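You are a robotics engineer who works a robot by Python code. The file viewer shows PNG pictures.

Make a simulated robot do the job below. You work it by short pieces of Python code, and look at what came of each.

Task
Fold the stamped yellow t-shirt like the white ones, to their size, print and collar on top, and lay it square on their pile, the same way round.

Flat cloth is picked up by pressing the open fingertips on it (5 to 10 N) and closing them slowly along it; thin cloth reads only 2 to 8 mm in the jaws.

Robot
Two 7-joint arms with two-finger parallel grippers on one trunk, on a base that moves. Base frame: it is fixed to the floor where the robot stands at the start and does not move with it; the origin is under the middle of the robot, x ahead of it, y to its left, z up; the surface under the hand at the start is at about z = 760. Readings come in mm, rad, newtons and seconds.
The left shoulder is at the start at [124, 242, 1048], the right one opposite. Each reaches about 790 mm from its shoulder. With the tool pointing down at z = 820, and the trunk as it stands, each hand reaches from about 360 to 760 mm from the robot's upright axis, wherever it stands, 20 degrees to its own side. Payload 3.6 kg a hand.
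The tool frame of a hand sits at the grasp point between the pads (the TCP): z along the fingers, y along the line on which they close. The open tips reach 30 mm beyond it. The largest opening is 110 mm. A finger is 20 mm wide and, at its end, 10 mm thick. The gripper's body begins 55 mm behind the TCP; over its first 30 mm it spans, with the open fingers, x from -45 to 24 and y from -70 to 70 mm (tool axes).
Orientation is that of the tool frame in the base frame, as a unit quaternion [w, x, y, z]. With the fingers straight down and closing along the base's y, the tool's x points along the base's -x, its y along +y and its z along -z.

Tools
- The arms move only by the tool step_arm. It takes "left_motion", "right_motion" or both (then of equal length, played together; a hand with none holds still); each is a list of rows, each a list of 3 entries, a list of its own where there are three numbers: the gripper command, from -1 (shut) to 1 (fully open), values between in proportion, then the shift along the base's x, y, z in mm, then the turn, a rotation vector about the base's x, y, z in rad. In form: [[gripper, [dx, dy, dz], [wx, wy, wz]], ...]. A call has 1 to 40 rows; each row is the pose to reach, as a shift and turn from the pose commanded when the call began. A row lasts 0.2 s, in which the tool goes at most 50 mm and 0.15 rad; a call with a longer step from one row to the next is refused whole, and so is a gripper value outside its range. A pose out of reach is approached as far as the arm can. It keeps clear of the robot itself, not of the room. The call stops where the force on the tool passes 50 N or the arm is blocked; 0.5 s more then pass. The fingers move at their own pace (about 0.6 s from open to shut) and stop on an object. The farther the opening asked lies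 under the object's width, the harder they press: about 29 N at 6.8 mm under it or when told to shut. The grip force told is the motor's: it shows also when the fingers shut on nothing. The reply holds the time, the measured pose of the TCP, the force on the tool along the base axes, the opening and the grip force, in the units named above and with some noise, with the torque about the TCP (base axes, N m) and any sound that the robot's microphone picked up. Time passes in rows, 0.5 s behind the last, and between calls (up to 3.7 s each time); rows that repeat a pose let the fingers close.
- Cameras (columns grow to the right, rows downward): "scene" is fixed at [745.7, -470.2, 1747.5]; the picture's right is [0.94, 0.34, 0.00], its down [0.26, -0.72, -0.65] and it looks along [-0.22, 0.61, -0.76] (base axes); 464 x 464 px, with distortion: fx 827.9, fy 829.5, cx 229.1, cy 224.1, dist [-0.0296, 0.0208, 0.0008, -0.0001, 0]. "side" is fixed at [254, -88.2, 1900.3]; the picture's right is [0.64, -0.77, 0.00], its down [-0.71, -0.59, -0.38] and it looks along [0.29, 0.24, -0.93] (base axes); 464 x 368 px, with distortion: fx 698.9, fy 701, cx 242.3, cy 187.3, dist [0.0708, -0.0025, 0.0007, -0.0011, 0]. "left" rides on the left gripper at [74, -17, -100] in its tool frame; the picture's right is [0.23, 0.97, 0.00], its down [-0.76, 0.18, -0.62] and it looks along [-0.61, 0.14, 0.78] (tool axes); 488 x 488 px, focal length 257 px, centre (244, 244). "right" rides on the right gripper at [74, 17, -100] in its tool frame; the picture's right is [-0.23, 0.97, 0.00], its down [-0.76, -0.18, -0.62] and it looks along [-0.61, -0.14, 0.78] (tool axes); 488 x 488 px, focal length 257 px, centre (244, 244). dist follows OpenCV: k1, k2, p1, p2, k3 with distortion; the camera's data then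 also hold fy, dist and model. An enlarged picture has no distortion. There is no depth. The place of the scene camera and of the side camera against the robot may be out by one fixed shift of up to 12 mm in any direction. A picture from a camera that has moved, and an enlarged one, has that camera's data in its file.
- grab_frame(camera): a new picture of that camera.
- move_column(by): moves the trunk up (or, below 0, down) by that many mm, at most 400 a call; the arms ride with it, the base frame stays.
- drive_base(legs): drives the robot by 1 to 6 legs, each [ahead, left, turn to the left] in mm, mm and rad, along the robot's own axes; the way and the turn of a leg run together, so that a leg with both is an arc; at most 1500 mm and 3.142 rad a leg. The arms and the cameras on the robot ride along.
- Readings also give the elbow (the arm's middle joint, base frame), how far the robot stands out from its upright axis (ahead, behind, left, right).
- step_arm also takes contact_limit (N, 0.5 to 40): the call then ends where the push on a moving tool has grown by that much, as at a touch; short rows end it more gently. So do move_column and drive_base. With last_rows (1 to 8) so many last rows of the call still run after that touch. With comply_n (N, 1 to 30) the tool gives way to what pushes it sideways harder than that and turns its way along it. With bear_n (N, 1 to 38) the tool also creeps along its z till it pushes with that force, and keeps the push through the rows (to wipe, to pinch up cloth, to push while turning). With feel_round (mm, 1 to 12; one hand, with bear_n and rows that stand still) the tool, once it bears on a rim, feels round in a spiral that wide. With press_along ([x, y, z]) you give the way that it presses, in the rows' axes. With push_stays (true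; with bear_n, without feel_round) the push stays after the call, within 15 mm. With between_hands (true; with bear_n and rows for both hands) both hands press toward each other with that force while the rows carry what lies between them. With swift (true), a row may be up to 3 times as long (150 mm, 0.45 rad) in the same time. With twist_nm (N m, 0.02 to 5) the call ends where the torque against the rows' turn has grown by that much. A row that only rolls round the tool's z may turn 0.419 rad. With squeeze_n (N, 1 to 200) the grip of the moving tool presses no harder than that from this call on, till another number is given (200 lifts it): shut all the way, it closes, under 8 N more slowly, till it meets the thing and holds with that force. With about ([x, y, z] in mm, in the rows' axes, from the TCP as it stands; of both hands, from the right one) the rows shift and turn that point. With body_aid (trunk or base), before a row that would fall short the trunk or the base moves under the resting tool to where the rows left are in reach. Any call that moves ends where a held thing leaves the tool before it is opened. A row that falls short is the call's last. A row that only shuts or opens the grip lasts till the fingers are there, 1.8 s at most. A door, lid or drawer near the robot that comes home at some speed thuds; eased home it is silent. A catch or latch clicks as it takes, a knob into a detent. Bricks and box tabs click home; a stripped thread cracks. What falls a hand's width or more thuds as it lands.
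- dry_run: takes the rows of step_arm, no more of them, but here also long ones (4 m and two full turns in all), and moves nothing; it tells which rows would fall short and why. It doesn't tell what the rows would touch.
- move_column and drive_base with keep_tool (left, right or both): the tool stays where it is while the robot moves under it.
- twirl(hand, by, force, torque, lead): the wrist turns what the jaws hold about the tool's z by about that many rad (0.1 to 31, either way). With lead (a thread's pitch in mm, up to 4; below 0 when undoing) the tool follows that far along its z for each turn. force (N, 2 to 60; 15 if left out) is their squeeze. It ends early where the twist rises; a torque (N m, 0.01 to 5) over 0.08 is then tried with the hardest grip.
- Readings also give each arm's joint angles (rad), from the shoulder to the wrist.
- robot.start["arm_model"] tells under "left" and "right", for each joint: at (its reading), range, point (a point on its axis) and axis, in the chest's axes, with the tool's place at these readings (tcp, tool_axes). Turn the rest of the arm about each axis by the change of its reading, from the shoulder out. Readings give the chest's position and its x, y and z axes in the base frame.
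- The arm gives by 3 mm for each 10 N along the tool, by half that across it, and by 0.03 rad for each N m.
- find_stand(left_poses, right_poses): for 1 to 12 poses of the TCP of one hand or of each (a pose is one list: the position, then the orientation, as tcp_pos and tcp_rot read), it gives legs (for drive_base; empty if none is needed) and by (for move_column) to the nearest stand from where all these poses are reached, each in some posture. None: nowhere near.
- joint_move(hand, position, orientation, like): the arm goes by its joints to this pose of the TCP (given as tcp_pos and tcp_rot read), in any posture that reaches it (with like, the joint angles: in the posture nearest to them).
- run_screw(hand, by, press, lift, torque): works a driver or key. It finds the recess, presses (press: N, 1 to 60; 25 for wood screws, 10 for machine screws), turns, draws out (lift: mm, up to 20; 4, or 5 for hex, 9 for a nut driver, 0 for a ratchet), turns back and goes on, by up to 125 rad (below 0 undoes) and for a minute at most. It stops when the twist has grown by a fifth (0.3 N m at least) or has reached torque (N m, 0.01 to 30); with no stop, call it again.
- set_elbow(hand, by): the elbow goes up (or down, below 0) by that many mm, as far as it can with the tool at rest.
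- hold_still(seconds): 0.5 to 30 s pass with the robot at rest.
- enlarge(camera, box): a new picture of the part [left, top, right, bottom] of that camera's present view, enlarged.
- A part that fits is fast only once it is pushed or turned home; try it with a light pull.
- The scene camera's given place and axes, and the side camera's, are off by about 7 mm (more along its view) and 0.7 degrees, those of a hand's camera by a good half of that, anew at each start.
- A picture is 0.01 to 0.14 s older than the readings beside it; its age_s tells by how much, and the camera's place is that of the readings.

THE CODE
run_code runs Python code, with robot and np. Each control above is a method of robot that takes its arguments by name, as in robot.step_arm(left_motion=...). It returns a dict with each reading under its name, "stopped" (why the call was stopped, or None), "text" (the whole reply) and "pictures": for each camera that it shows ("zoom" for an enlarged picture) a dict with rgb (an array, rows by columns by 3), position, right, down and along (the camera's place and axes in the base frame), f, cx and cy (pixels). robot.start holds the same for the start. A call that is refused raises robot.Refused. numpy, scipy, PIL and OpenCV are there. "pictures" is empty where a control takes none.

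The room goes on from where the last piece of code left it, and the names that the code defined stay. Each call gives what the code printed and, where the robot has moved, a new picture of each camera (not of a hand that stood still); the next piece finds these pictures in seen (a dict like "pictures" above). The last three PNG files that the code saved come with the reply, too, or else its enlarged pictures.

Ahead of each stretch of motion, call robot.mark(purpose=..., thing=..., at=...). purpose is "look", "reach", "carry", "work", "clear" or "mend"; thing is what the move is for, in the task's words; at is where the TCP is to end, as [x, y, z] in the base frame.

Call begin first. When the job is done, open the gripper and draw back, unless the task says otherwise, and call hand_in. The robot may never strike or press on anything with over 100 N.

Request:
begin()

```text
The code runs in /workdir/runs/start0.
time: 0.0
left_tcp_pos: [348.7, 223.8, 1038.9]
left_tcp_rot: [0.003, -0.003, 1.0, -0.003]
left_force: [0.0, 0.0, 0.0]
left_moment: [0.0, 0.0, 0.0]
left_opening: 109.8
left_gripper_force: 0.0
left_joint angles: [2.162, 0.99, -1.134, 2.344, -1.904, 2.457, -2.588]
left_elbow: [304.9, 488.1, 1116.8]
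right_tcp_pos: [444.5, -92.1, 996.1]
right_tcp_rot: [-0.002, -0.003, 1.0, 0.002]
right_force: [0.0, 0.0, 0.0]
right_moment: [0.0, 0.0, 0.0]
right_opening: 109.8
right_gripper_force: 0.0
right_joint angles: [2.334, 0.529, -1.639, 1.974, -1.744, 1.908, -2.332]
right_elbow: [378.1, -374.1, 1174.0]
trunk travel left (down, up): [-167.0, 596.0]
robot x, y, heading: [0.6, -3.2, 0.002]
stands out: [500.0, 330.0, 560.0, 430.0]
chest position: [105.4, -0.0, 1053.7]
chest axes: [[0.9565, 0.0, -0.2916], [0.0, 1.0, -0.0001], [0.2916, 0.0001, 0.9565]]
at 0 s; pictures: scene, right, left, side
```

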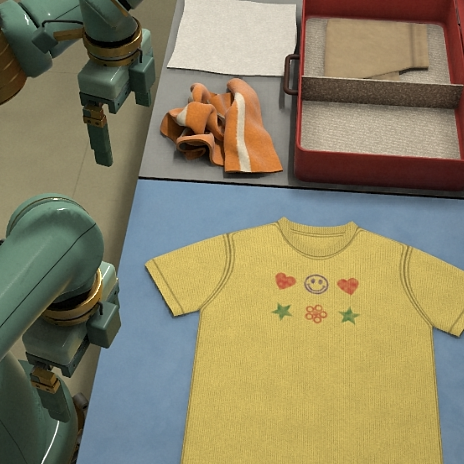

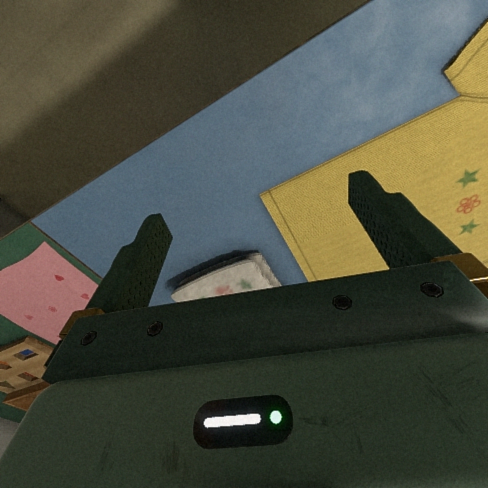

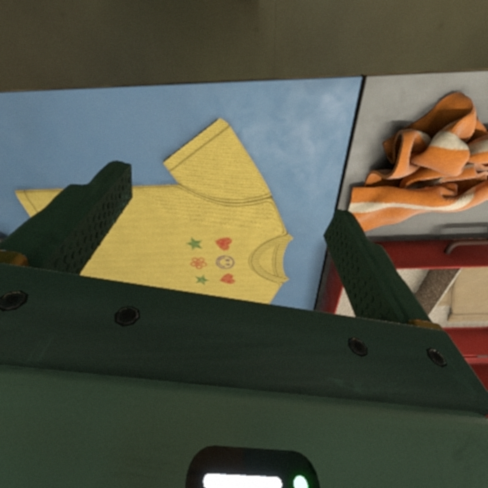

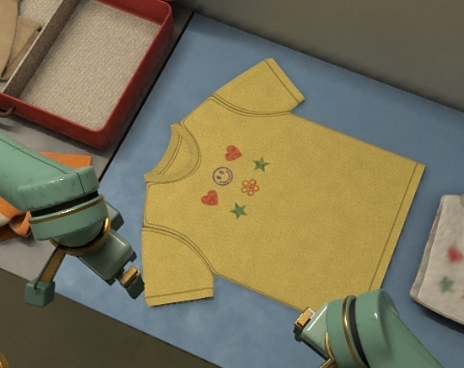

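```python
import json
print(robot.start.keys())
for k,v in robot.start['pictures'].items():
    print(k,{a:(b if a!='rgb' else b.shape) for a,b in v.items()})
print(robot.start['arm_model'])
print([m for m in dir(robot) if not m.startswith('_')])
from PIL import Image
for k in ['scene','side','right']:
    im=Image.fromarray(robot.start['pictures'][k]['rgb']); im.resize((im.width*2,im.height*2),Image.LANCZOS).save(f'{k}_big.png')
```

```text
dict_keys(['stopped', 'text', 'time', 'left_tcp_pos', 'left_tcp_rot', 'left_force', 'left_moment', 'left_opening', 'left_gripper_force', 'left_joint angles', 'left_elbow', 'right_tcp_pos', 'right_tcp_rot', 'right_force', 'right_moment', 'right_opening', 'right_gripper_force', 'right_joint angles', 'right_elbow', 'trunk travel left (down, up)', 'robot x, y, heading', 'stands out', 'chest position', 'chest axes', 'pictures', 'arm_model'])
scene {'position': array([ 745.7, -470.2, 1747.5]), 'right': array([0.9396, 0.3423, 0.    ]), 'down': array([ 0.2609, -0.7163, -0.6472]), 'along': array([-0.2215,  0.6081, -0.7623]), 'f': 827.9, 'cx': 229.1, 'cy': 224.1, 'fy': 829.5, 'dist': array([-0.0296,  0.0208,  0.0008, -0.0001,  0.    ]), 'model': 'radial', 'age_s': 0.033, 'rgb': (464, 464, 3)}
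right {'position': array([ 370.5,  -76.9, 1097. ]), 'right': array([0.2196, 0.9757, 0.0014]), 'down': array([ 0.7658, -0.1732,  0.6193]), 'along': array([ 0.6045, -0.135 , -0.7852]), 'f': 257.1, 'cx': 244.0, 'cy': 244.0, 'age_s': 0.026, 'rgb': (488, 488, 3)}
left {'position': array([ 275. ,  206.4, 1139.7]), 'right': array([-0.2315,  0.9728, -0.0055]), 'down': array([0.758 , 0.184 , 0.6258]), 'along': array([ 0.6098,  0.1407, -0.78  ]), 'f': 257.1, 'cx': 244.0, 'cy': 244.0, 'age_s': 0.027, 'rgb': (488, 488, 3)}
side {'position': array([ 254. ,  -88.2, 1900.3]), 'right': array([ 0.636 , -0.7717,  0.    ]), 'down': array([-0.7148, -0.5891, -0.3769]), 'along': array([ 0.2908,  0.2397, -0.9263]), 'f': 698.9, 'cx': 242.3, 'cy': 187.3, 'fy': 701.0, 'dist': array([ 0.0708, -0.0025,  0.0007, -0.0011,  0.    ]), 'model': 'radial', 'age_s': 0.016, 'rgb': (368, 464, 3)}
{'left': {'at': [2.16246, 0.98873, -1.13481, 2.34345, -1.90346, 2.45795, -2.5878], 'range': [[-1.15192, 2.96706], [-0.40143, 2.56563], [-2.56563, 2.56563], [0.03491, 2.51327], [-2.86234, 2.86234], [-2.86234, 2.86234], [-3.00197, 3.00197]], 'point': [[19.3, 173.6, 0.1], [19.3, 241.6, 0.1], [61.9, 319.8, 28.9], [173.0, 487.7, 118.4], [187.1, 408.4, 171.9], [179.8, 224.3, 238.3], [196.1, 224.1, 185.8]], 'axis': [[0.0, -1.0, -0.0001], [-0.5583, -0.0001, 0.8297], [-0.4561, -0.8353, -0.307], [0.7987, -0.2321, -0.5551], [0.0373, 0.9399, -0.3393], [0.2843, 0.7407, 0.6088], [-0.2967, 0.0042, 0.955]], 'slides': [False, False, False, False, False, False, False], 'tcp': [236.1, 223.5, 56.9], 'tool_axes': [[-0.955, -0.0045, -0.2966], [-0.003, 1.0, -0.0054], [0.2967, -0.0042, -0.955]]}, 'right': {'at': [2.33385, 0.52901, -1.63939, 1.97467, -1.74376, 1.90712, -2.33159], 'range': [[-1.15192, 2.96706], [-0.40143, 2.56563], [-2.56563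, 2.56563], [0.03491, 2.51327], [-2.86234, 2.86234], [-2.86234, 2.86234], [-3.00197, 3.00197]], 'point': [[19.3, -173.8, 0.1], [19.3, -241.8, 0.1], [77.6, -289.0, 56.0], [225.8, -374.1, 195.1], [259.5, -286.5, 218.2], [285.6, -92.6, 226.1], [301.4, -92.4, 173.4]], 'axis': [[0.0, -1.0, -0.0001], [0.6916, 0.0001, -0.7223], [0.6236, -0.5047, 0.597], [-0.6649, 0.0592, 0.7446], [0.133, 0.9903, 0.0401], [-0.4613, 0.5937, -0.6593], [0.2881, 0.0028, -0.9576]], 'slides': [False, False, False, False, False, False, False], 'tcp': [340.3, -92.1, 44.1], 'tool_axes': [[-0.9576, -0.0076, -0.2881], [-0.0081, 1.0, 0.0005], [0.2881, 0.0028, -0.9576]]}}
['Refused', 'start']
at 0 s; pictures: scene_big.png, side_big.png, right_big.png
```

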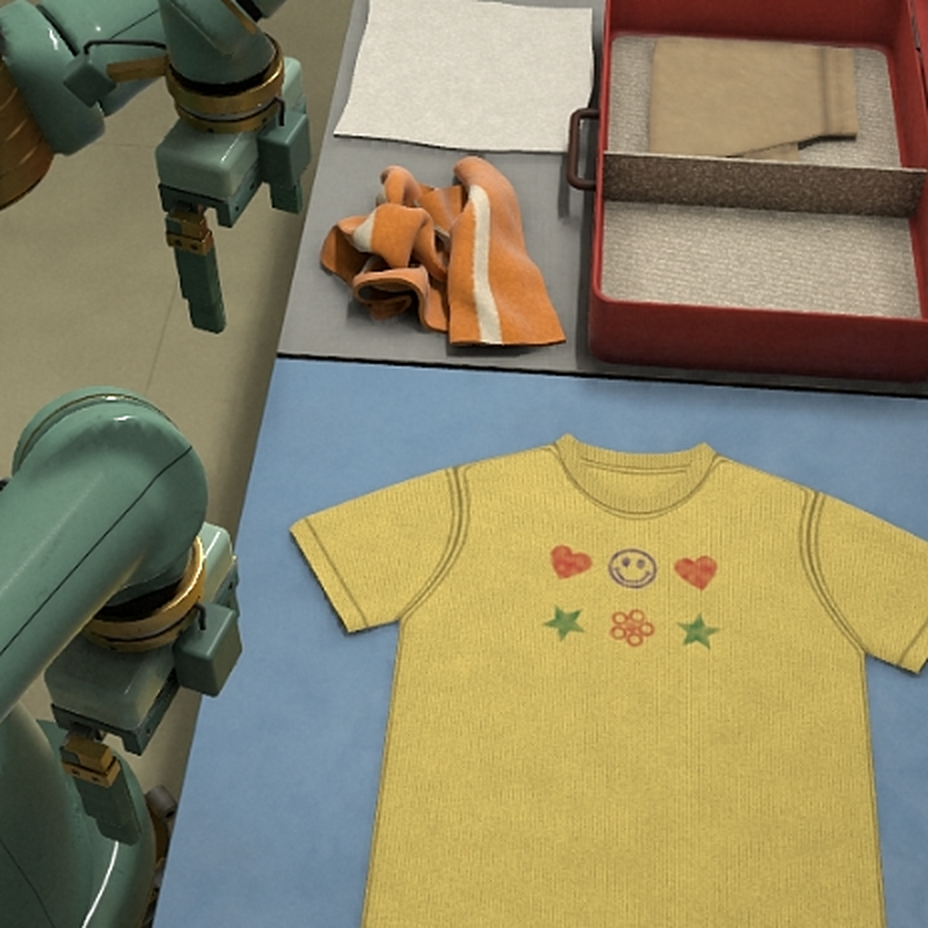

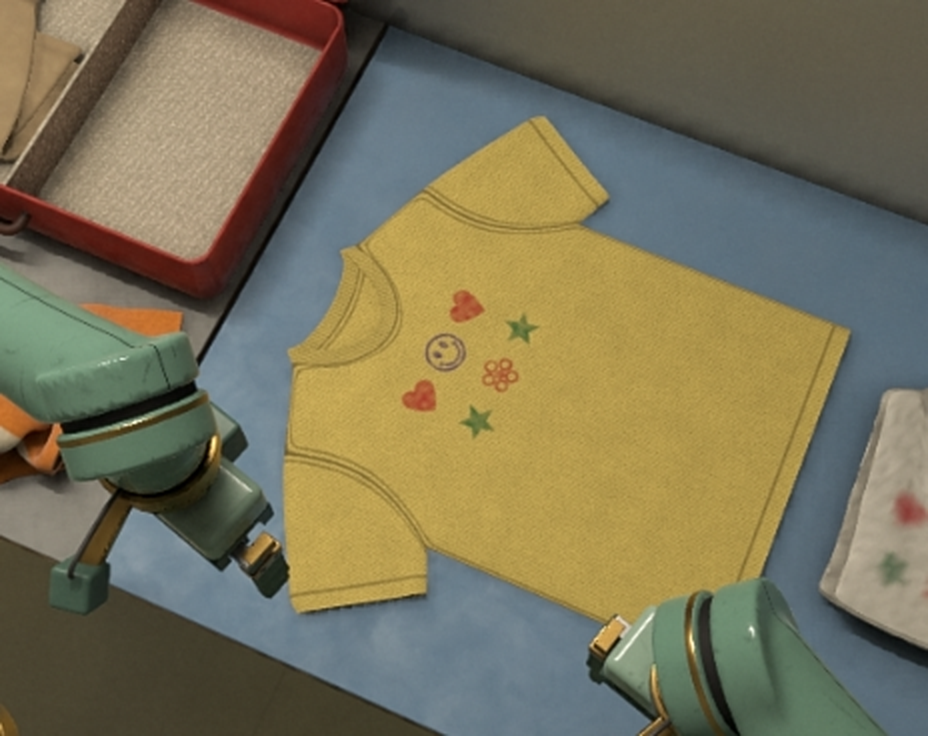

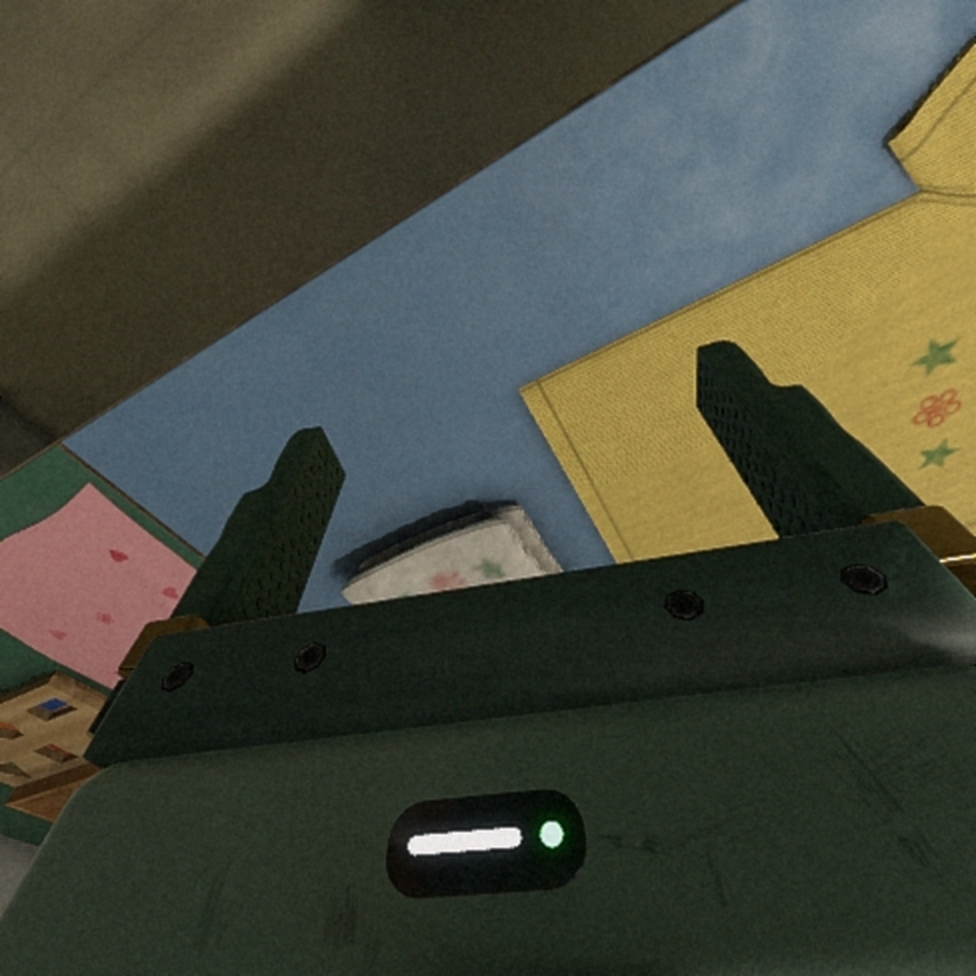

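```python
import cv2
from PIL import Image, ImageDraw
def proj(c,P):
    P=np.asarray(P,float); d=P-c['position']
    X=d@c['right']; Y=d@c['down']; Z=d@c['along']
    x=X/Z; y=Y/Z
    if 'dist' in c and c['dist'] is not None:
        k1,k2,p1,p2,k3=c['dist']; r2=x*x+y*y
        f=1+k1*r2+k2*r2**2+k3*r2**3
        x,y=x*f+2*p1*x*y+p2*(r2+2*x*x), y*f+p1*(r2+2*y*y)+2*p2*x*y
    u=c['f']*x+c['cx']; v=c.get('fy',c['f'])*y+c['cy']
    u=np.where(Z>1,u,-1e4); v=np.where(Z>1,v,-1e4)
    return np.stack([u,v],-1)
def ray(c,u,v):
    x=(u-c['cx'])/c['f']; y=(v-c['cy'])/c.get('fy',c['f'])
    if 'dist' in c and c['dist'] is not None:
        p=cv2.undistortPoints(np.array([[[x,y]]],float),np.eye(3),np.array(c['dist'],float))[0,0]; x,y=p
    d=x*c['right']+y*c['down']+c['along']; return d/np.linalg.norm(d)
def onz(c,u,v,z=760):
    d=ray(c,u,v); t=(z-c['position'][2])/d[2]; return c['position']+t*d
def tri(obs):
    A=np.zeros((3,3));b=np.zeros(3)
    for c,u,v in obs:
        d=ray(c,u,v); M=np.eye(3)-np.outer(d,d); A+=M; b+=M@c['position']
    P=np.linalg.solve(A,b)
    return P,[np.round(proj(c,P)-[u,v],1) for c,u,v in obs]
def ortho(c,z=760,xr=(250,1150),yr=(-600,600),s=1.0,grid=100,name=None):
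    # image: up=+x, left=+y
    H=int((xr[1]-xr[0])*s); W=int((yr[1]-yr[0])*s)
    xs=xr[1]-(np.arange(H)+.5)/s; ys=yr[1]-(np.arange(W)+.5)/s
    X,Y=np.meshgrid(xs,ys,indexing='ij')
    uv=proj(c,np.stack([X,Y,np.full_like(X,z)],-1)).astype(np.float32)
    im=cv2.remap(c['rgb'],uv[...,0],uv[...,1],cv2.INTER_CUBIC)
    if grid:
        for x in range(int(np.ceil(xr[0]/grid)*grid),int(xr[1]),grid):
            r=int((xr[1]-x)*s); ov=im.copy(); cv2.line(ov,(0,r),(W,r),(255,255,255),1); im=cv2.addWeighted(ov,.35,im,.65,0); cv2.putText(im,str(x),(2,r-2),0,.45,(255,0,255),1)
        for y in range(int(np.ceil(yr[0]/grid)*grid),int(yr[1]),grid):
            r=int((yr[1]-y)*s); ov=im.copy(); cv2.line(ov,(r,0),(r,H),(255,255,255),1); im=cv2.addWeighted(ov,.35,im,.65,0); cv2.putText(im,str(y),(r+2,12),0,.45,(255,0,255),1)
    if name: Image.fromarray(im).save(name)
    return im
P0=robot.start['pictures']
ortho(P0['side'],name='o_side.png');ortho(P0['scene'],name='o_scene.png');ortho(P0['right'],name='o_right.png',xr=(150,1050),yr=(-800,400))
```

```text
at 0 s; pictures: o_side.png, o_scene.png, o_right.png
```

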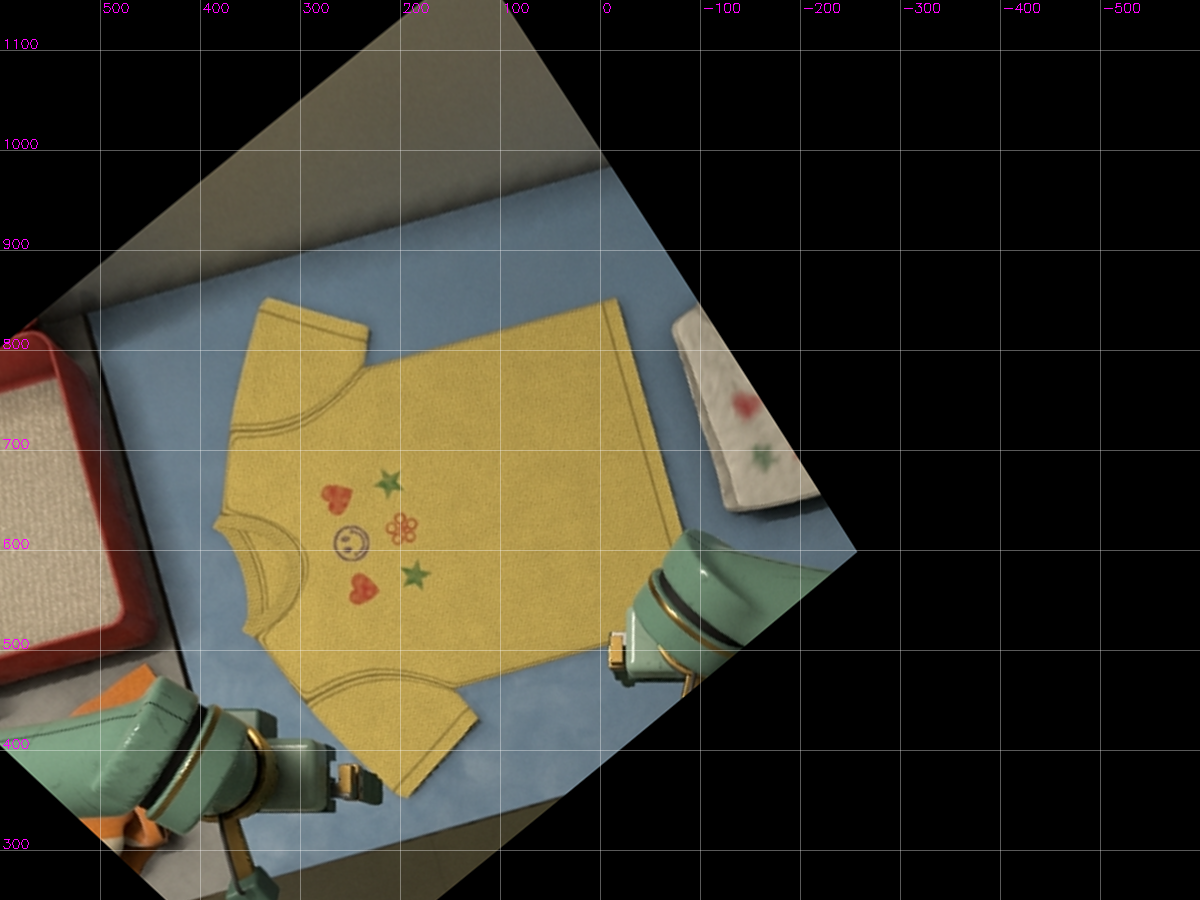

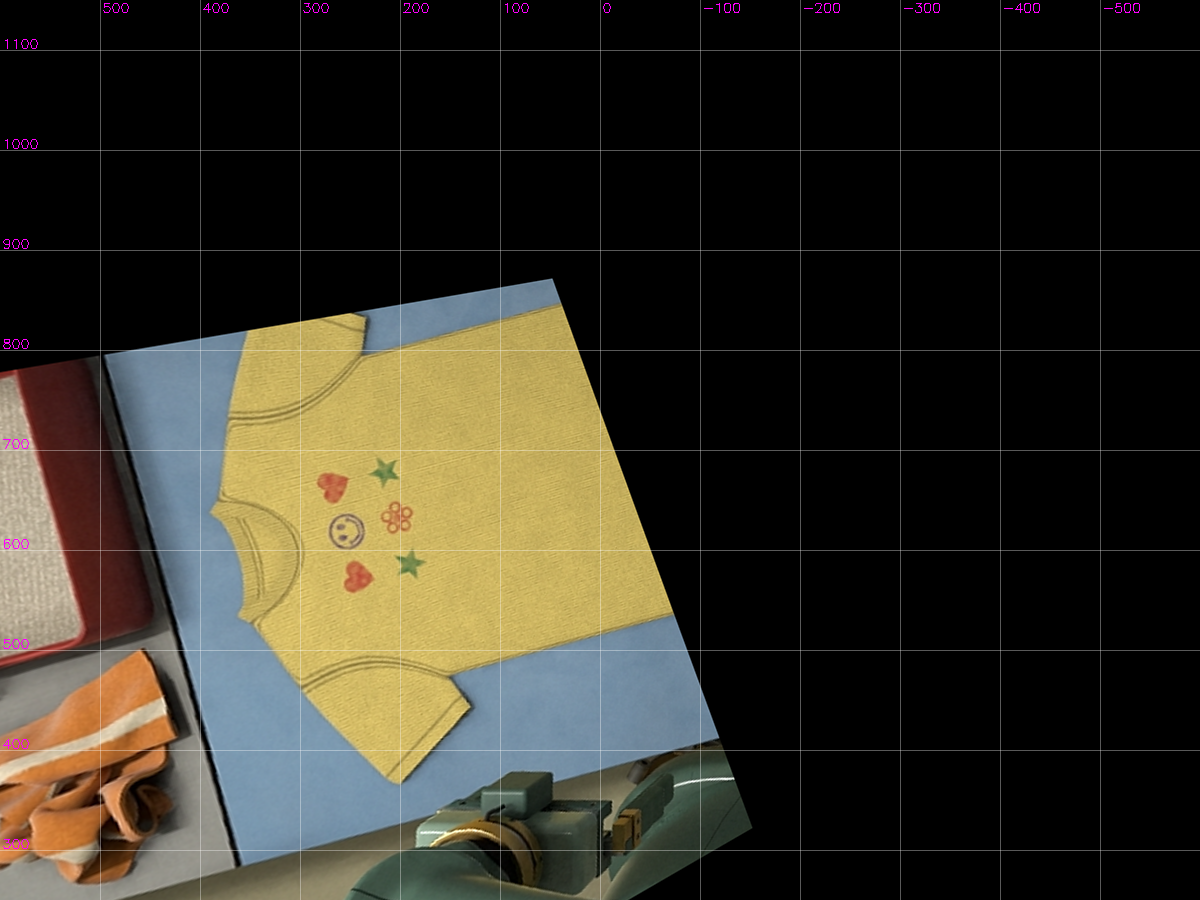

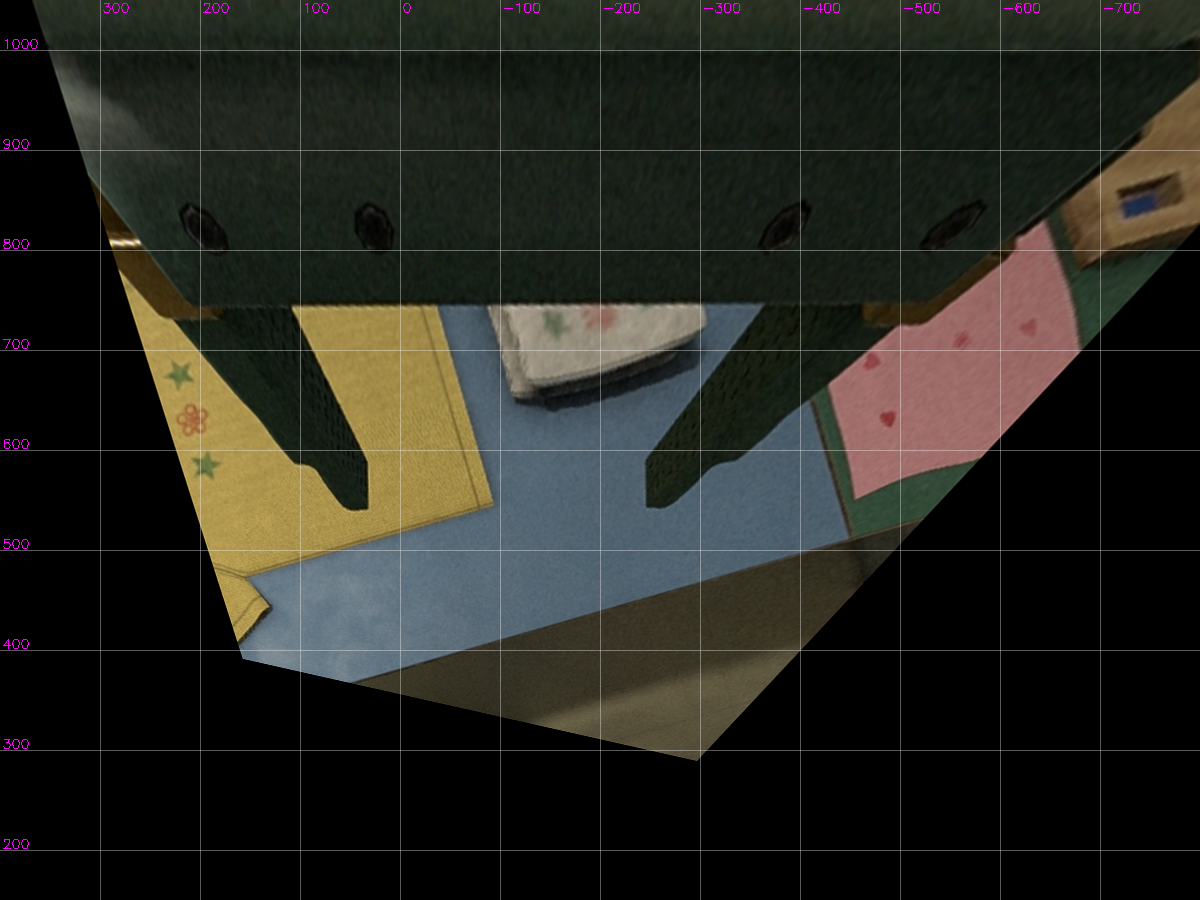

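```python
r=robot.enlarge(camera='side',box=[364,180,464,340]); zs=r['pictures']['zoom']; print(r['text'])
Image.fromarray(zs['rgb']).save('z1.png')
r=robot.enlarge(camera='right',box=[160,220,300,320]); zr=r['pictures']['zoom']
Image.fromarray(zr['rgb']).save('z2.png')
r=robot.enlarge(camera='side',box=[130,40,440,330]); zs2=r['pictures']['zoom']
Image.fromarray(zs2['rgb']).save('z3.png')
print({a:(b if a!='rgb' else b.shape) for a,b in zs.items()})
```

```text
2.36 times; it has an f, cx and cy of its own
{'position': array([ 254. ,  -88.2, 1900.3]), 'right': array([ 0.636 , -0.7717,  0.    ]), 'down': array([-0.7148, -0.5891, -0.3769]), 'along': array([ 0.2908,  0.2397, -0.9263]), 'f': 1646.5, 'cx': -105.6, 'cy': 17.1, 'age_s': 0.016, 'rgb': (374, 464, 3)}
at 0 s; pictures: z1.png, z2.png, z3.png
```

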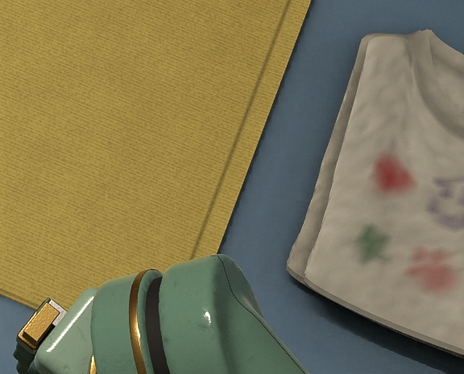

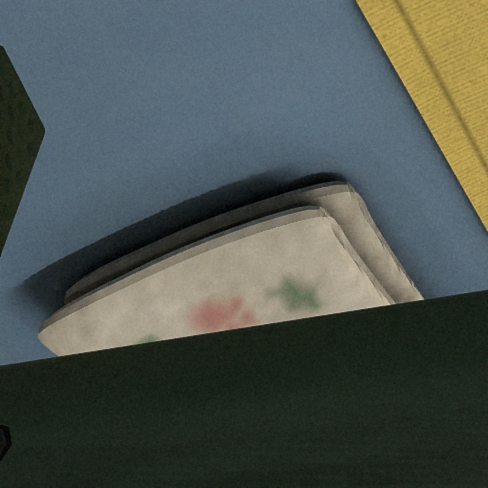

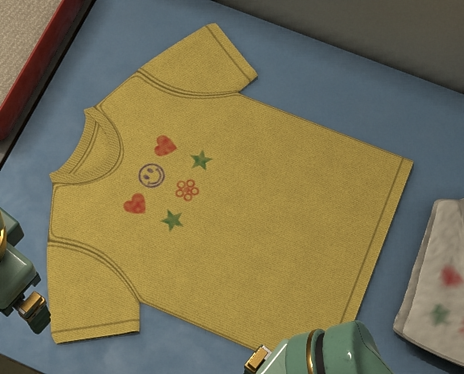

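```python
r=robot.enlarge(camera='scene',box=[135,225,245,335]); Image.fromarray(r['pictures']['zoom']['rgb']).resize((800,800),Image.LANCZOS).save('z1.png')
r=robot.enlarge(camera='scene',box=[265,200,375,310]); Image.fromarray(r['pictures']['zoom']['rgb']).resize((800,800),Image.LANCZOS).save('z2.png')
r=robot.enlarge(camera='right',box=[400,10,488,130]); Image.fromarray(r['pictures']['zoom']['rgb']).resize((800,800),Image.LANCZOS).save('z3.png')
```

```text
at 0 s; pictures: z1.png, z2.png, z3.png
```

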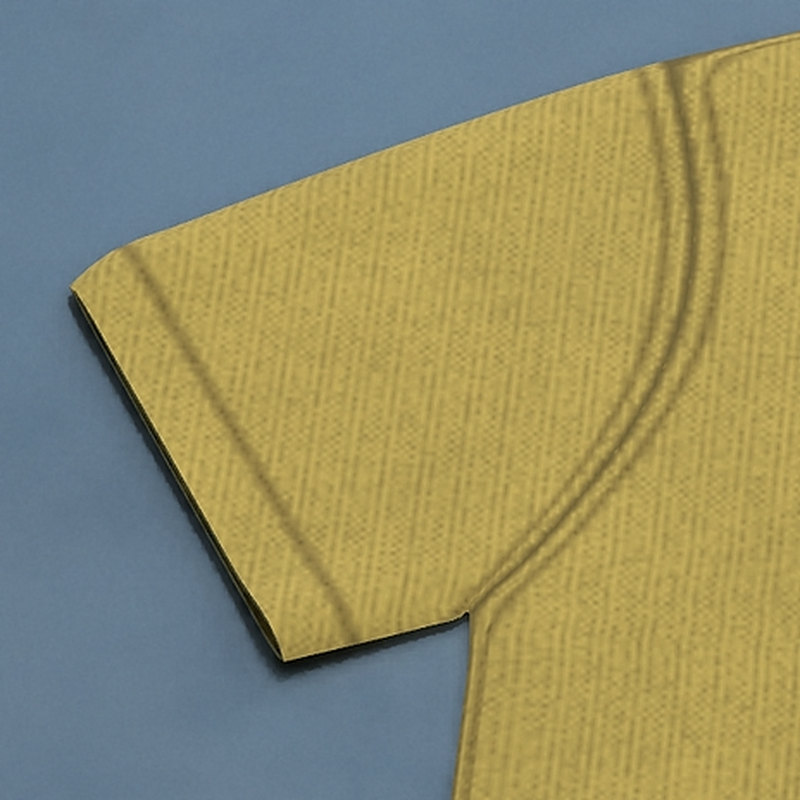

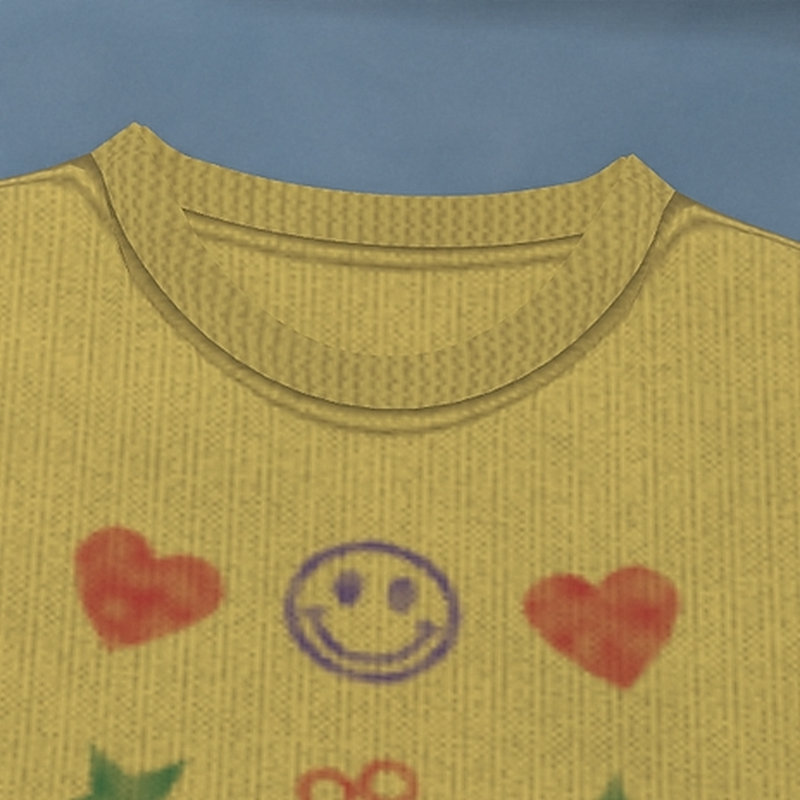

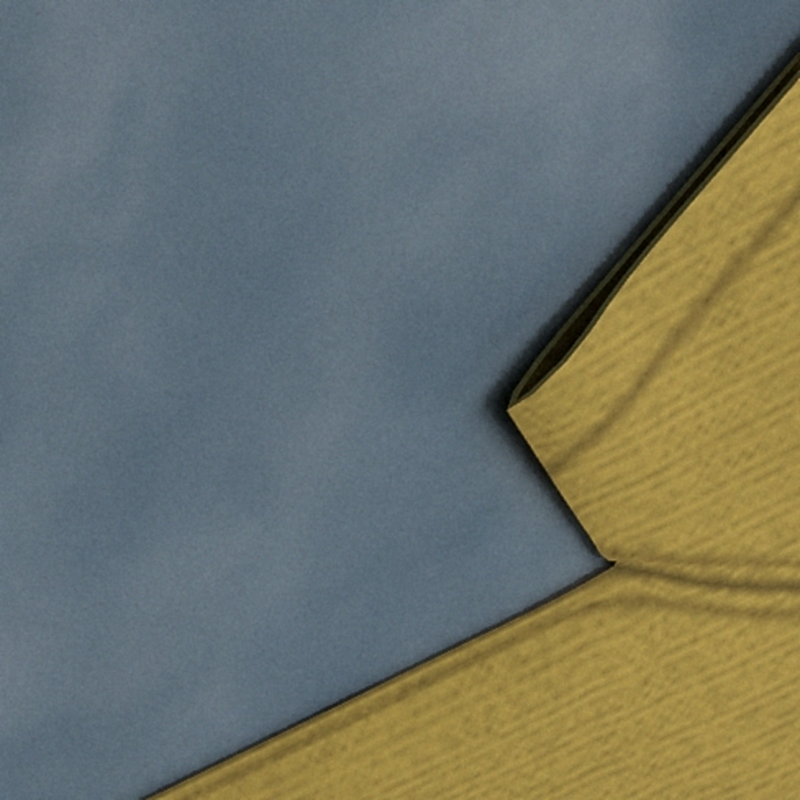

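```python
TH=np.radians(15.5)
U=np.array([np.cos(TH),np.sin(TH),0]); V=np.array([-np.sin(TH),np.cos(TH),0]); Z=np.array([0,0,1.])
def B(u,v,z=760): return u*U+v*V+z*Z
def T(p): p=np.asarray(p,float); return np.array([p@U,p@V,p[2]])
def orth(c,z=760,ur=(330,980),vr=(-600,320),s=1.25,grid=50,name=None,off=(0,0)):
    H=int((ur[1]-ur[0])*s); W=int((vr[1]-vr[0])*s)
    us=ur[1]-(np.arange(H)+.5)/s; vs=vr[1]-(np.arange(W)+.5)/s
    A,Bb=np.meshgrid(us-off[0],vs-off[1],indexing='ij')
    P=A[...,None]*U+Bb[...,None]*V+z*Z
    uv=proj(c,P).astype(np.float32)
    im=cv2.remap(c['rgb'],uv[...,0],uv[...,1],cv2.INTER_CUBIC)
    if grid:
        ov=im.copy()
        gu=range(int(np.ceil(ur[0]/grid)*grid),int(ur[1]),grid); gv=range(int(np.ceil(vr[0]/grid)*grid),int(vr[1]),grid)
        for x in gu: r=int((ur[1]-x)*s); cv2.line(ov,(0,r),(W,r),(255,255,255),1)
        for y in gv: r=int((vr[1]-y)*s); cv2.line(ov,(r,0),(r,H),(255,255,255),1)
        im=cv2.addWeighted(ov,.3,im,.7,0)
        for x in gu: r=int((ur[1]-x)*s); cv2.putText(im,str(x),(2,r-2),0,.45,(255,0,255),1)
        for y in gv: r=int((vr[1]-y)*s); cv2.putText(im,str(y),(r+2,12),0,.45,(255,0,255),1)
    if name: Image.fromarray(im).save(name)
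    return im
orth(P0['side'],name='o_side.png');orth(P0['scene'],name='o_scene.png');orth(P0['left'],name='o_left.png')
from scipy.spatial.transform import Rotation as R
def q2R(q): return R.from_quat([q[1],q[2],q[3],q[0]])
def R2q(r): x,y,z,w=r.as_quat(); return [w,x,y,z]
# colour-blob triangulation of the stamps
def blobs(c,kind):
    hsv=cv2.cvtColor(c['rgb'],cv2.COLOR_RGB2HSV).astype(int); h,s,v=hsv[...,0],hsv[...,1],hsv[...,2]
    m=((h>33)&(h<75)&(s>70)) if kind=='g' else ((h<12)&(s>110)&(v>110))
    n,l,st,ce=cv2.connectedComponentsWithStats(m.astype(np.uint8))
    return [(ce[i],st[i,4]) for i in range(1,n) if st[i,4]>12]
for k in P0:
    for kind in 'gr':
        for ce,a in blobs(P0[k],kind):
            p=T(onz(P0[k],*ce,762))
            if 580<p[0]<740 and 0<p[1]<120: print(k,kind,np.round(ce,1),a,np.round(p,1))
```

```text
scene g [281.8 310.4] 98 [615.2  26.  762. ]
scene g [347.6 315.6] 85 [709.3  24.4 762. ]
scene r [284.1 280.5] 180 [616.6  79.4 762. ]
scene r [347.6 285.2] 174 [710.1  78.2 762. ]
right g [468.2 177.4] 90 [612.9  30.3 762. ]
right g [468.  226.6] 37 [706.   30.3 762. ]
left g [194.2 243.3] 29 [618.2  18.5 762. ]
left r [223.4 242.8] 89 [618.8  73.6 762. ]
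left r [227.2 278.5] 51 [715.1  73.2 762. ]
side g [260.  164.8] 37 [696.5  24.2 762. ]
side g [237.9 210.4] 54 [601.8  25.  762. ]
side r [232.3 153.3] 130 [696.8  78.6 762. ]
side r [210.2 198.3] 148 [602.6  78.3 762. ]
at 0 s; pictures: o_side.png, o_scene.png, o_left.png
```

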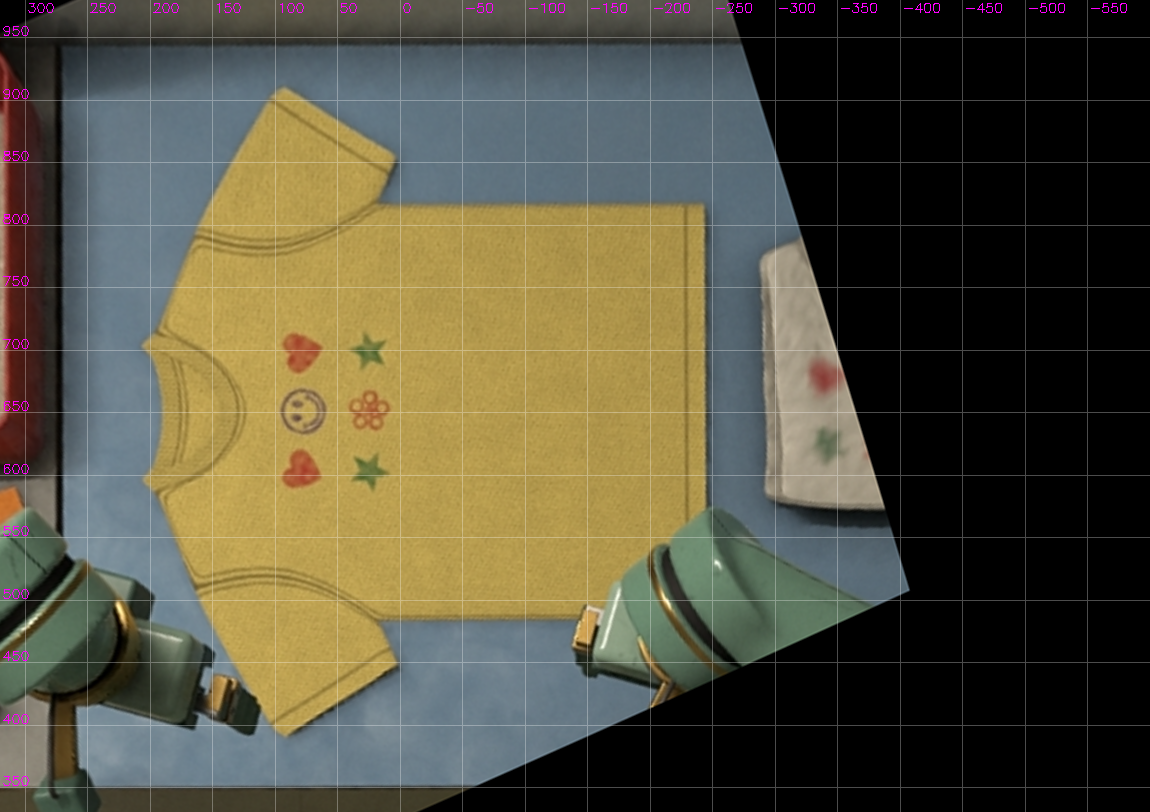

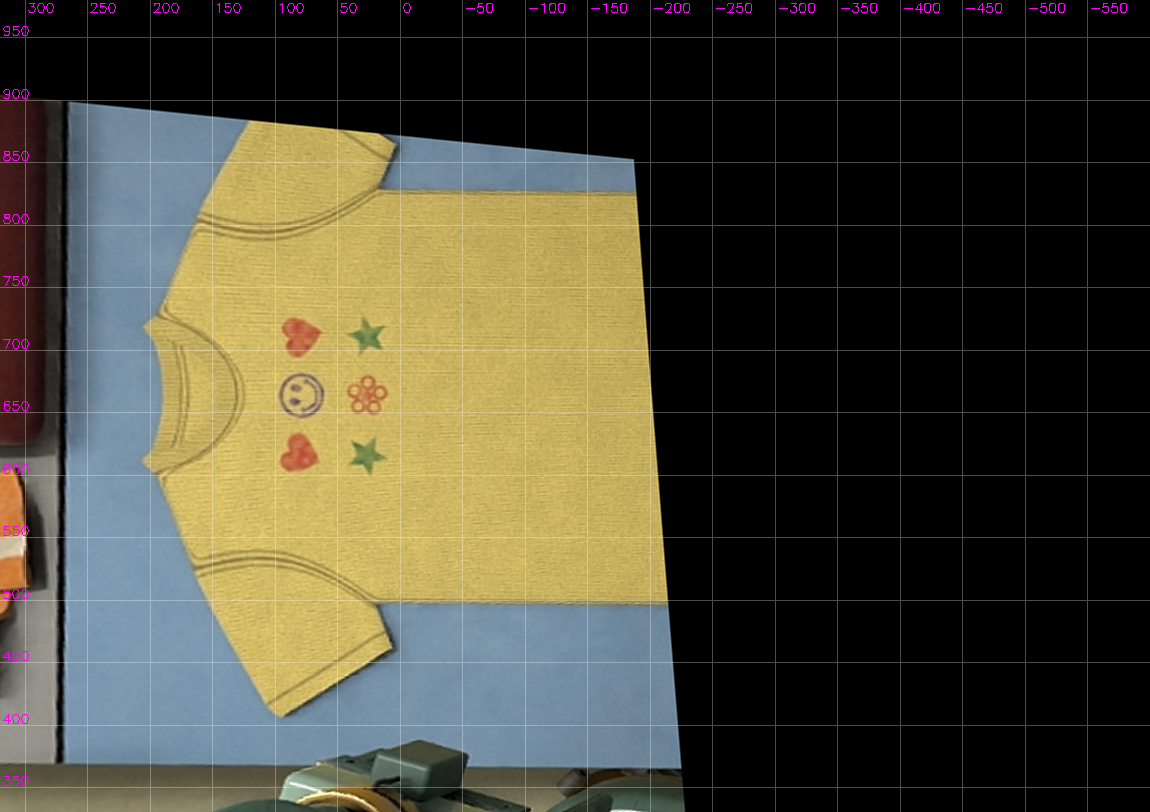

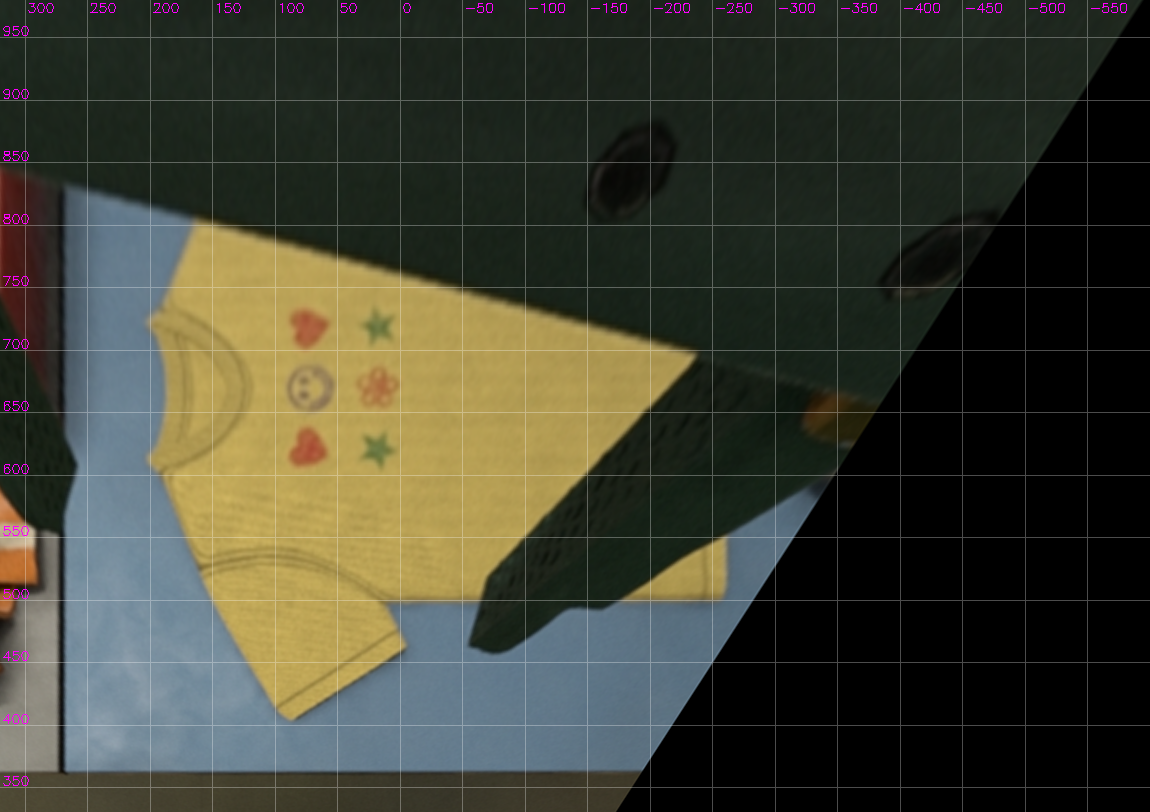

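```python
def shifted(c,du,dv,dz=0):
    c=dict(c); c['position']=c['position']+du*U+dv*V+dz*Z; return c
zs_c=shifted(zs,11,2)
for nm,a,b in [('star',(372,243),(297,293)),('flower',(432,270),(222,316)),('top corner',(305,281),(322,208)),('low corner',(288,266),(347,184))]:
    p,e=tri([(zs_c,*a),(zr,*b)]); print(nm,np.round(T(p),1),e)
for z in (775,785,795):
    print(z,'near right corner',np.round(T(onz(zr,40,333,z))),'near left',np.round(T(onz(zr,322,208,z))))
a=orth(zs_c,z=790,ur=(540,840),vr=(-520,-240),s=2.2);b=orth(zr,z=790,ur=(540,840),vr=(-520,-240),s=2.2)
Image.fromarray(np.hstack([a,b])).save('pile.png')
# suitcase rim corner
p,e=tri([(P0['scene'],297,147),(shifted(P0['side'],12,0),103,133)]); print('case rim',T(p),e)
```

```text
star [ 628.3 -332.3  788.1] [array([-5. , -5.7]), array([-10.1,  -0.3])]
flower [ 629.3 -377.1  783.1] [array([-4.5, -6.3]), array([-9.9, -1.2])]
top corner [ 585.3 -297.7  785.5] [array([-6.5, -6.9]), array([-13.6,   0.2])]
low corner [ 597.3 -287.8  761.5] [array([-5.2, -5. ]), array([-10. ,   0.5])]
775 near right corner [ 605. -472.  775.] near left [ 597. -296.  775.]
785 near right corner [ 597. -463.  785.] near left [ 589. -292.  785.]
795 near right corner [ 588. -454.  795.] near left [ 581. -288.  795.]
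case rim [623.68253931 277.9597363  841.1821911 ] [array([-1.2,  0.9]), array([-0.1, -1.4])]
at 0 s; pictures: pile.png
```

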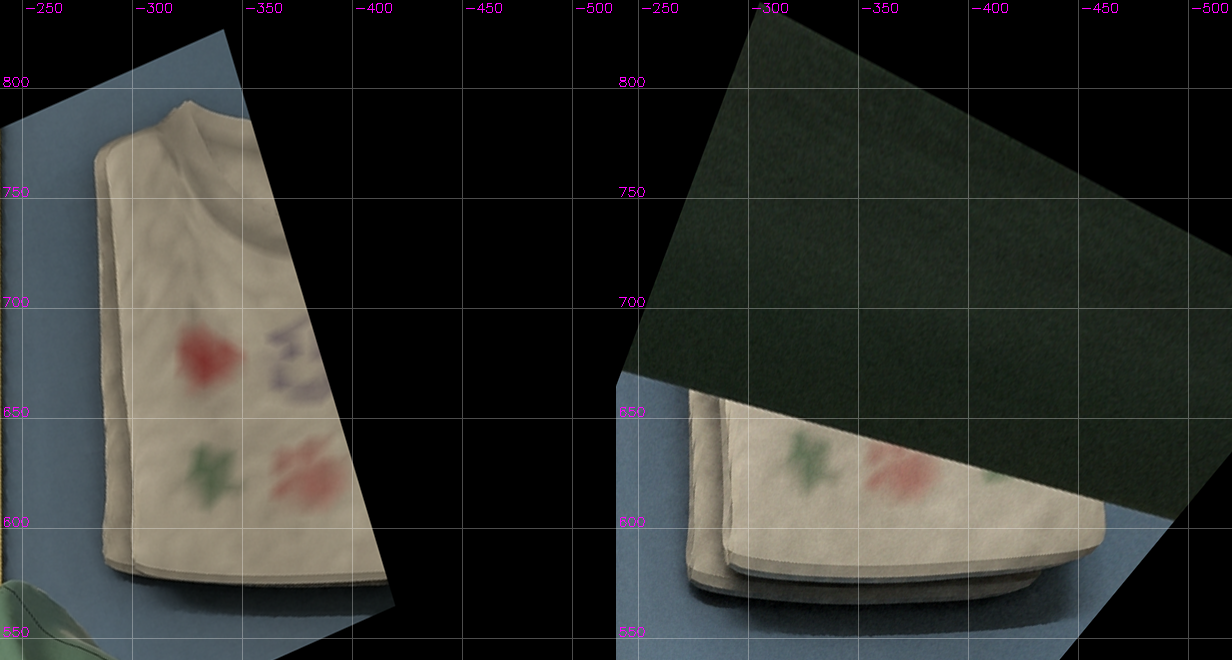

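```python
from scipy.optimize import least_squares
AM=robot.start['arm_model']
def fk(h,q):
    m=AM[h]; Rm=np.eye(3); t=np.zeros(3); pts=[]
    for i in range(7):
        a=np.array(m['axis'][i]); a=a/np.linalg.norm(a); p=np.array(m['point'][i])
        pts.append(Rm@p+t)
        Ri=R.from_rotvec(a*(q[i]-m['at'][i])).as_matrix()
        t=t+Rm@(p-Ri@p); Rm=Rm@Ri
    return Rm@np.array(m['tcp'])+t, Rm@np.array(m['tool_axes']).T, pts
CH0=np.array(robot.start['chest position']); CA0=np.array(robot.start['chest axes']).T
def chest(stand,dz=0):
    u,v,hd=stand; Rz=R.from_euler('z',TH+np.radians(hd)).as_matrix()
    return B(u,v,0)+Rz@(CH0+[0,0,dz]), Rz@CA0
def ik(h,p,Rt,stand,q0,dz=0):
    c,A=chest(stand,dz); pl=A.T@(p-c); Rl=A.T@Rt.as_matrix()
    rg=np.array(AM[h]['range']); lo,hi=rg[:,0]+.05,rg[:,1]-.05
    def f(q):
        pp,RR,_=fk(h,q); return np.r_[(pp-pl),200*R.from_matrix(RR@Rl.T).as_rotvec(),1.0*(q-q0)]
    s=least_squares(f,np.clip(q0,lo+1e-3,hi-1e-3),bounds=(lo,hi))
    el=T(c+A@fk(h,s.x)[2][3])
    return s.x,np.linalg.norm(s.fun[:6]),el
def ori(az,lean=0,leandir=0):
    # az: direction (deg, table axes, 0=+u, 90=+v) of tool x with fingers down; fingers then lean by `lean` deg so that the tips point toward leandir
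    a=np.radians(az); x=np.cos(a)*U+np.sin(a)*V; z=-Z; y=np.cross(z,x)
    r=R.from_matrix(np.c_[x,y,z]); d=np.cos(np.radians(leandir))*U+np.sin(np.radians(leandir))*V
    return R.from_rotvec(np.cross(-Z,d)*np.radians(lean))*r
def tip2tcp(p,r): return p-30*r.as_matrix()[:,2]
def chain(h,stand,lst,q=None,dz=0):
    q=np.array(AM[h]['at']) if q is None else q
    for nm,p,r,*st in lst:
        q,e,el=ik(h,tip2tcp(p,r),r,st[0] if st else stand,q,dz); print(h,nm,np.round(q,2),'err %.1f'%e,'elbow',np.round(el))
    return q
for stand in [(0,-60,0)]:
    print(stand)
    ql=chain('left',stand,[('mid',B(480,170,900),ori(225)),('grasp',B(572,160),ori(270)),('lift',B(520,160,1130),ori(270)),('out',B(690,160,930),ori(270,20,0)),('down',B(520,160,770),ori(270,30,0)),
      ('g2',B(540,-20,765),ori(0,10,0)),('lift2',B(540,-20,1050),ori(0,10,0)),('turn',B(650,-200,1050),ori(-45,25,-20),(0,-200,0)),('over',B(800,-308,1030),ori(-90,45,0),(0,-360,0)),('lay',B(600,-308,800),ori(-90,45,0),(0,-360,0))])
    qr=chain('right',stand,[('mid',B(520,-230,900),ori(135)),('grasp',B(572,-229),ori(90)),('lift',B(520,-229,1130),ori(90)),('out',B(690,-229,930),ori(90,20,0)),('down',B(520,-229,770),ori(90,30,0)),
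      ('g2',B(675,-20,765),ori(0,10,180)),('lift2',B(675,-20,1050),ori(0,10,180)),('turn',B(750,-300,1050),ori(-45,25,20),(0,-200,0)),('over',B(800,-448,1030),ori(-90,45,0),(0,-360,0)),('lay',B(600,-448,800),ori(-90,45,0),(0,-360,0))])
```

```text
(0, -60, 0)
left mid [ 1.83  0.91 -1.29  2.04 -2.29  2.27 -2.04] err 0.0 elbow [ 337.  411. 1049.]
left grasp [ 1.48  0.7  -1.23  1.63 -2.55  2.06 -1.39] err 0.0 elbow [365. 361. 960.]
left lift [ 2.51  0.62 -1.56  1.39 -2.27  2.74 -1.87] err 0.0 elbow [ 340.  339. 1211.]
left out [ 1.89  0.6  -1.31  1.39 -2.47  1.93 -1.45] err 0.0 elbow [ 397.  335. 1061.]
left down [ 1.72  1.   -1.75  2.3  -2.81  1.56 -0.58] err 0.0 elbow [ 315.  428. 1015.]
left g2 [ 1.5   0.32 -1.34  1.73 -2.78  2.09  0.61] err 0.0 elbow [411. 252. 945.]
left lift2 [ 2.16  0.24 -1.25  1.49 -2.45  2.49  0.3 ] err 0.0 elbow [ 417.  230. 1147.]
left turn [ 2.11  0.14 -1.26  1.21 -2.43  2.03 -0.4 ] err 0.0 elbow [ 425.   59. 1133.]
left over [ 2.07  0.07 -1.44  0.85 -2.51  1.5  -1.18] err 0.0 elbow [ 430. -127. 1115.]
left lay [ 2.09  0.27 -2.12  1.96 -2.81  1.46 -0.  ] err 0.0 elbow [ 427.  -58. 1101.]
right mid [ 2.18  0.69 -1.75  1.85 -1.92  1.86 -1.82] err 0.0 elbow [ 371. -478. 1124.]
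right grasp [ 1.82  0.6  -1.73  1.61 -2.12  1.67 -1.06] err 0.0 elbow [ 397. -454. 1032.]
right lift [ 2.63  0.5  -1.76  1.36 -1.87  2.42 -1.59] err 0.0 elbow [ 335. -425. 1244.]
right out [ 2.1   0.5  -1.66  1.36 -2.15  1.68 -1.22] err 0.0 elbow [ 404. -426. 1113.]
right down [ 1.83  0.8  -1.86  2.27 -2.81  1.6  -0.43] err 0.0 elbow [ 361. -506. 1030.]
right g2 [ 1.73 -0.35 -1.36  0.2  -2.34  1.83 -0.03] err 39.0 elbow [ 405. -168. 1016.]
right lift2 [ 2.21 -0.33 -1.17  0.19 -2.61  2.39 -0.32] err 64.5 elbow [ 390. -175. 1154.]
right turn [ 2.2  -0.15 -1.07  0.08 -2.55  1.88  0.44] err 12.0 elbow [ 406. -369. 1163.]
right over [ 2.12 -0.24 -1.12  0.08 -2.61  1.44  1.52] err 32.0 elbow [ 407. -501. 1135.]
right lay [ 2.02  0.44 -2.02  2.   -2.81  1.49  2.95] err 11.9 elbow [ 416. -710. 1081.]
at 0 s; pictures: none, as the robot has not moved
```

```python
def gam(a,g=0.5): return (255*(a/255.)**g).astype(np.uint8)
r=robot.enlarge(camera='scene',box=[0,300,164,464]); zb=r['pictures']['zoom']; Image.fromarray(gam(zb['rgb'],.7)).resize((800,800),Image.LANCZOS).save('z1.png')
Image.fromarray(np.vstack([gam(P0['left']['rgb'][:160]),gam(P0['right']['rgb'][:260])])).resize((976,840),Image.LANCZOS).save('z2.png')
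for z in (0,150,300): print(z,np.round(onz(P0['left'],260,25,z)), np.round(onz(P0['scene'],82,400,z)))
for nm,poses in [('g2',([list(tip2tcp(B(540,-20,765),ori(0,10,0)))+R2q(ori(0,10,0))],[list(tip2tcp(B(675,-20,765),ori(0,10,180)))+R2q(ori(0,10,180))])),
                 ('g1',([list(tip2tcp(B(572,160),ori(270)))+R2q(ori(270))],[list(tip2tcp(B(572,-229),ori(90)))+R2q(ori(90))]))]:
    r=robot.find_stand(left_poses=[[float(x) for x in p] for p in poses[0]],right_poses=[[float(x) for x in p] for p in poses[1]]); print(nm,r['text'])
```

```text
0 [231. 245.   0.] [ 98. 297.   0.]
150 [237. 240. 150.] [154. 231. 150.]
300 [243. 235. 300.] [209. 165. 300.]
g2 legs: [[150.0, 75.0, 0.0], [0.0, 0.0, 0.262]]
by: 0.0
g1 legs: []
by: -100.0
at 0 s; pictures: scene, side, z1.png, z2.png
```

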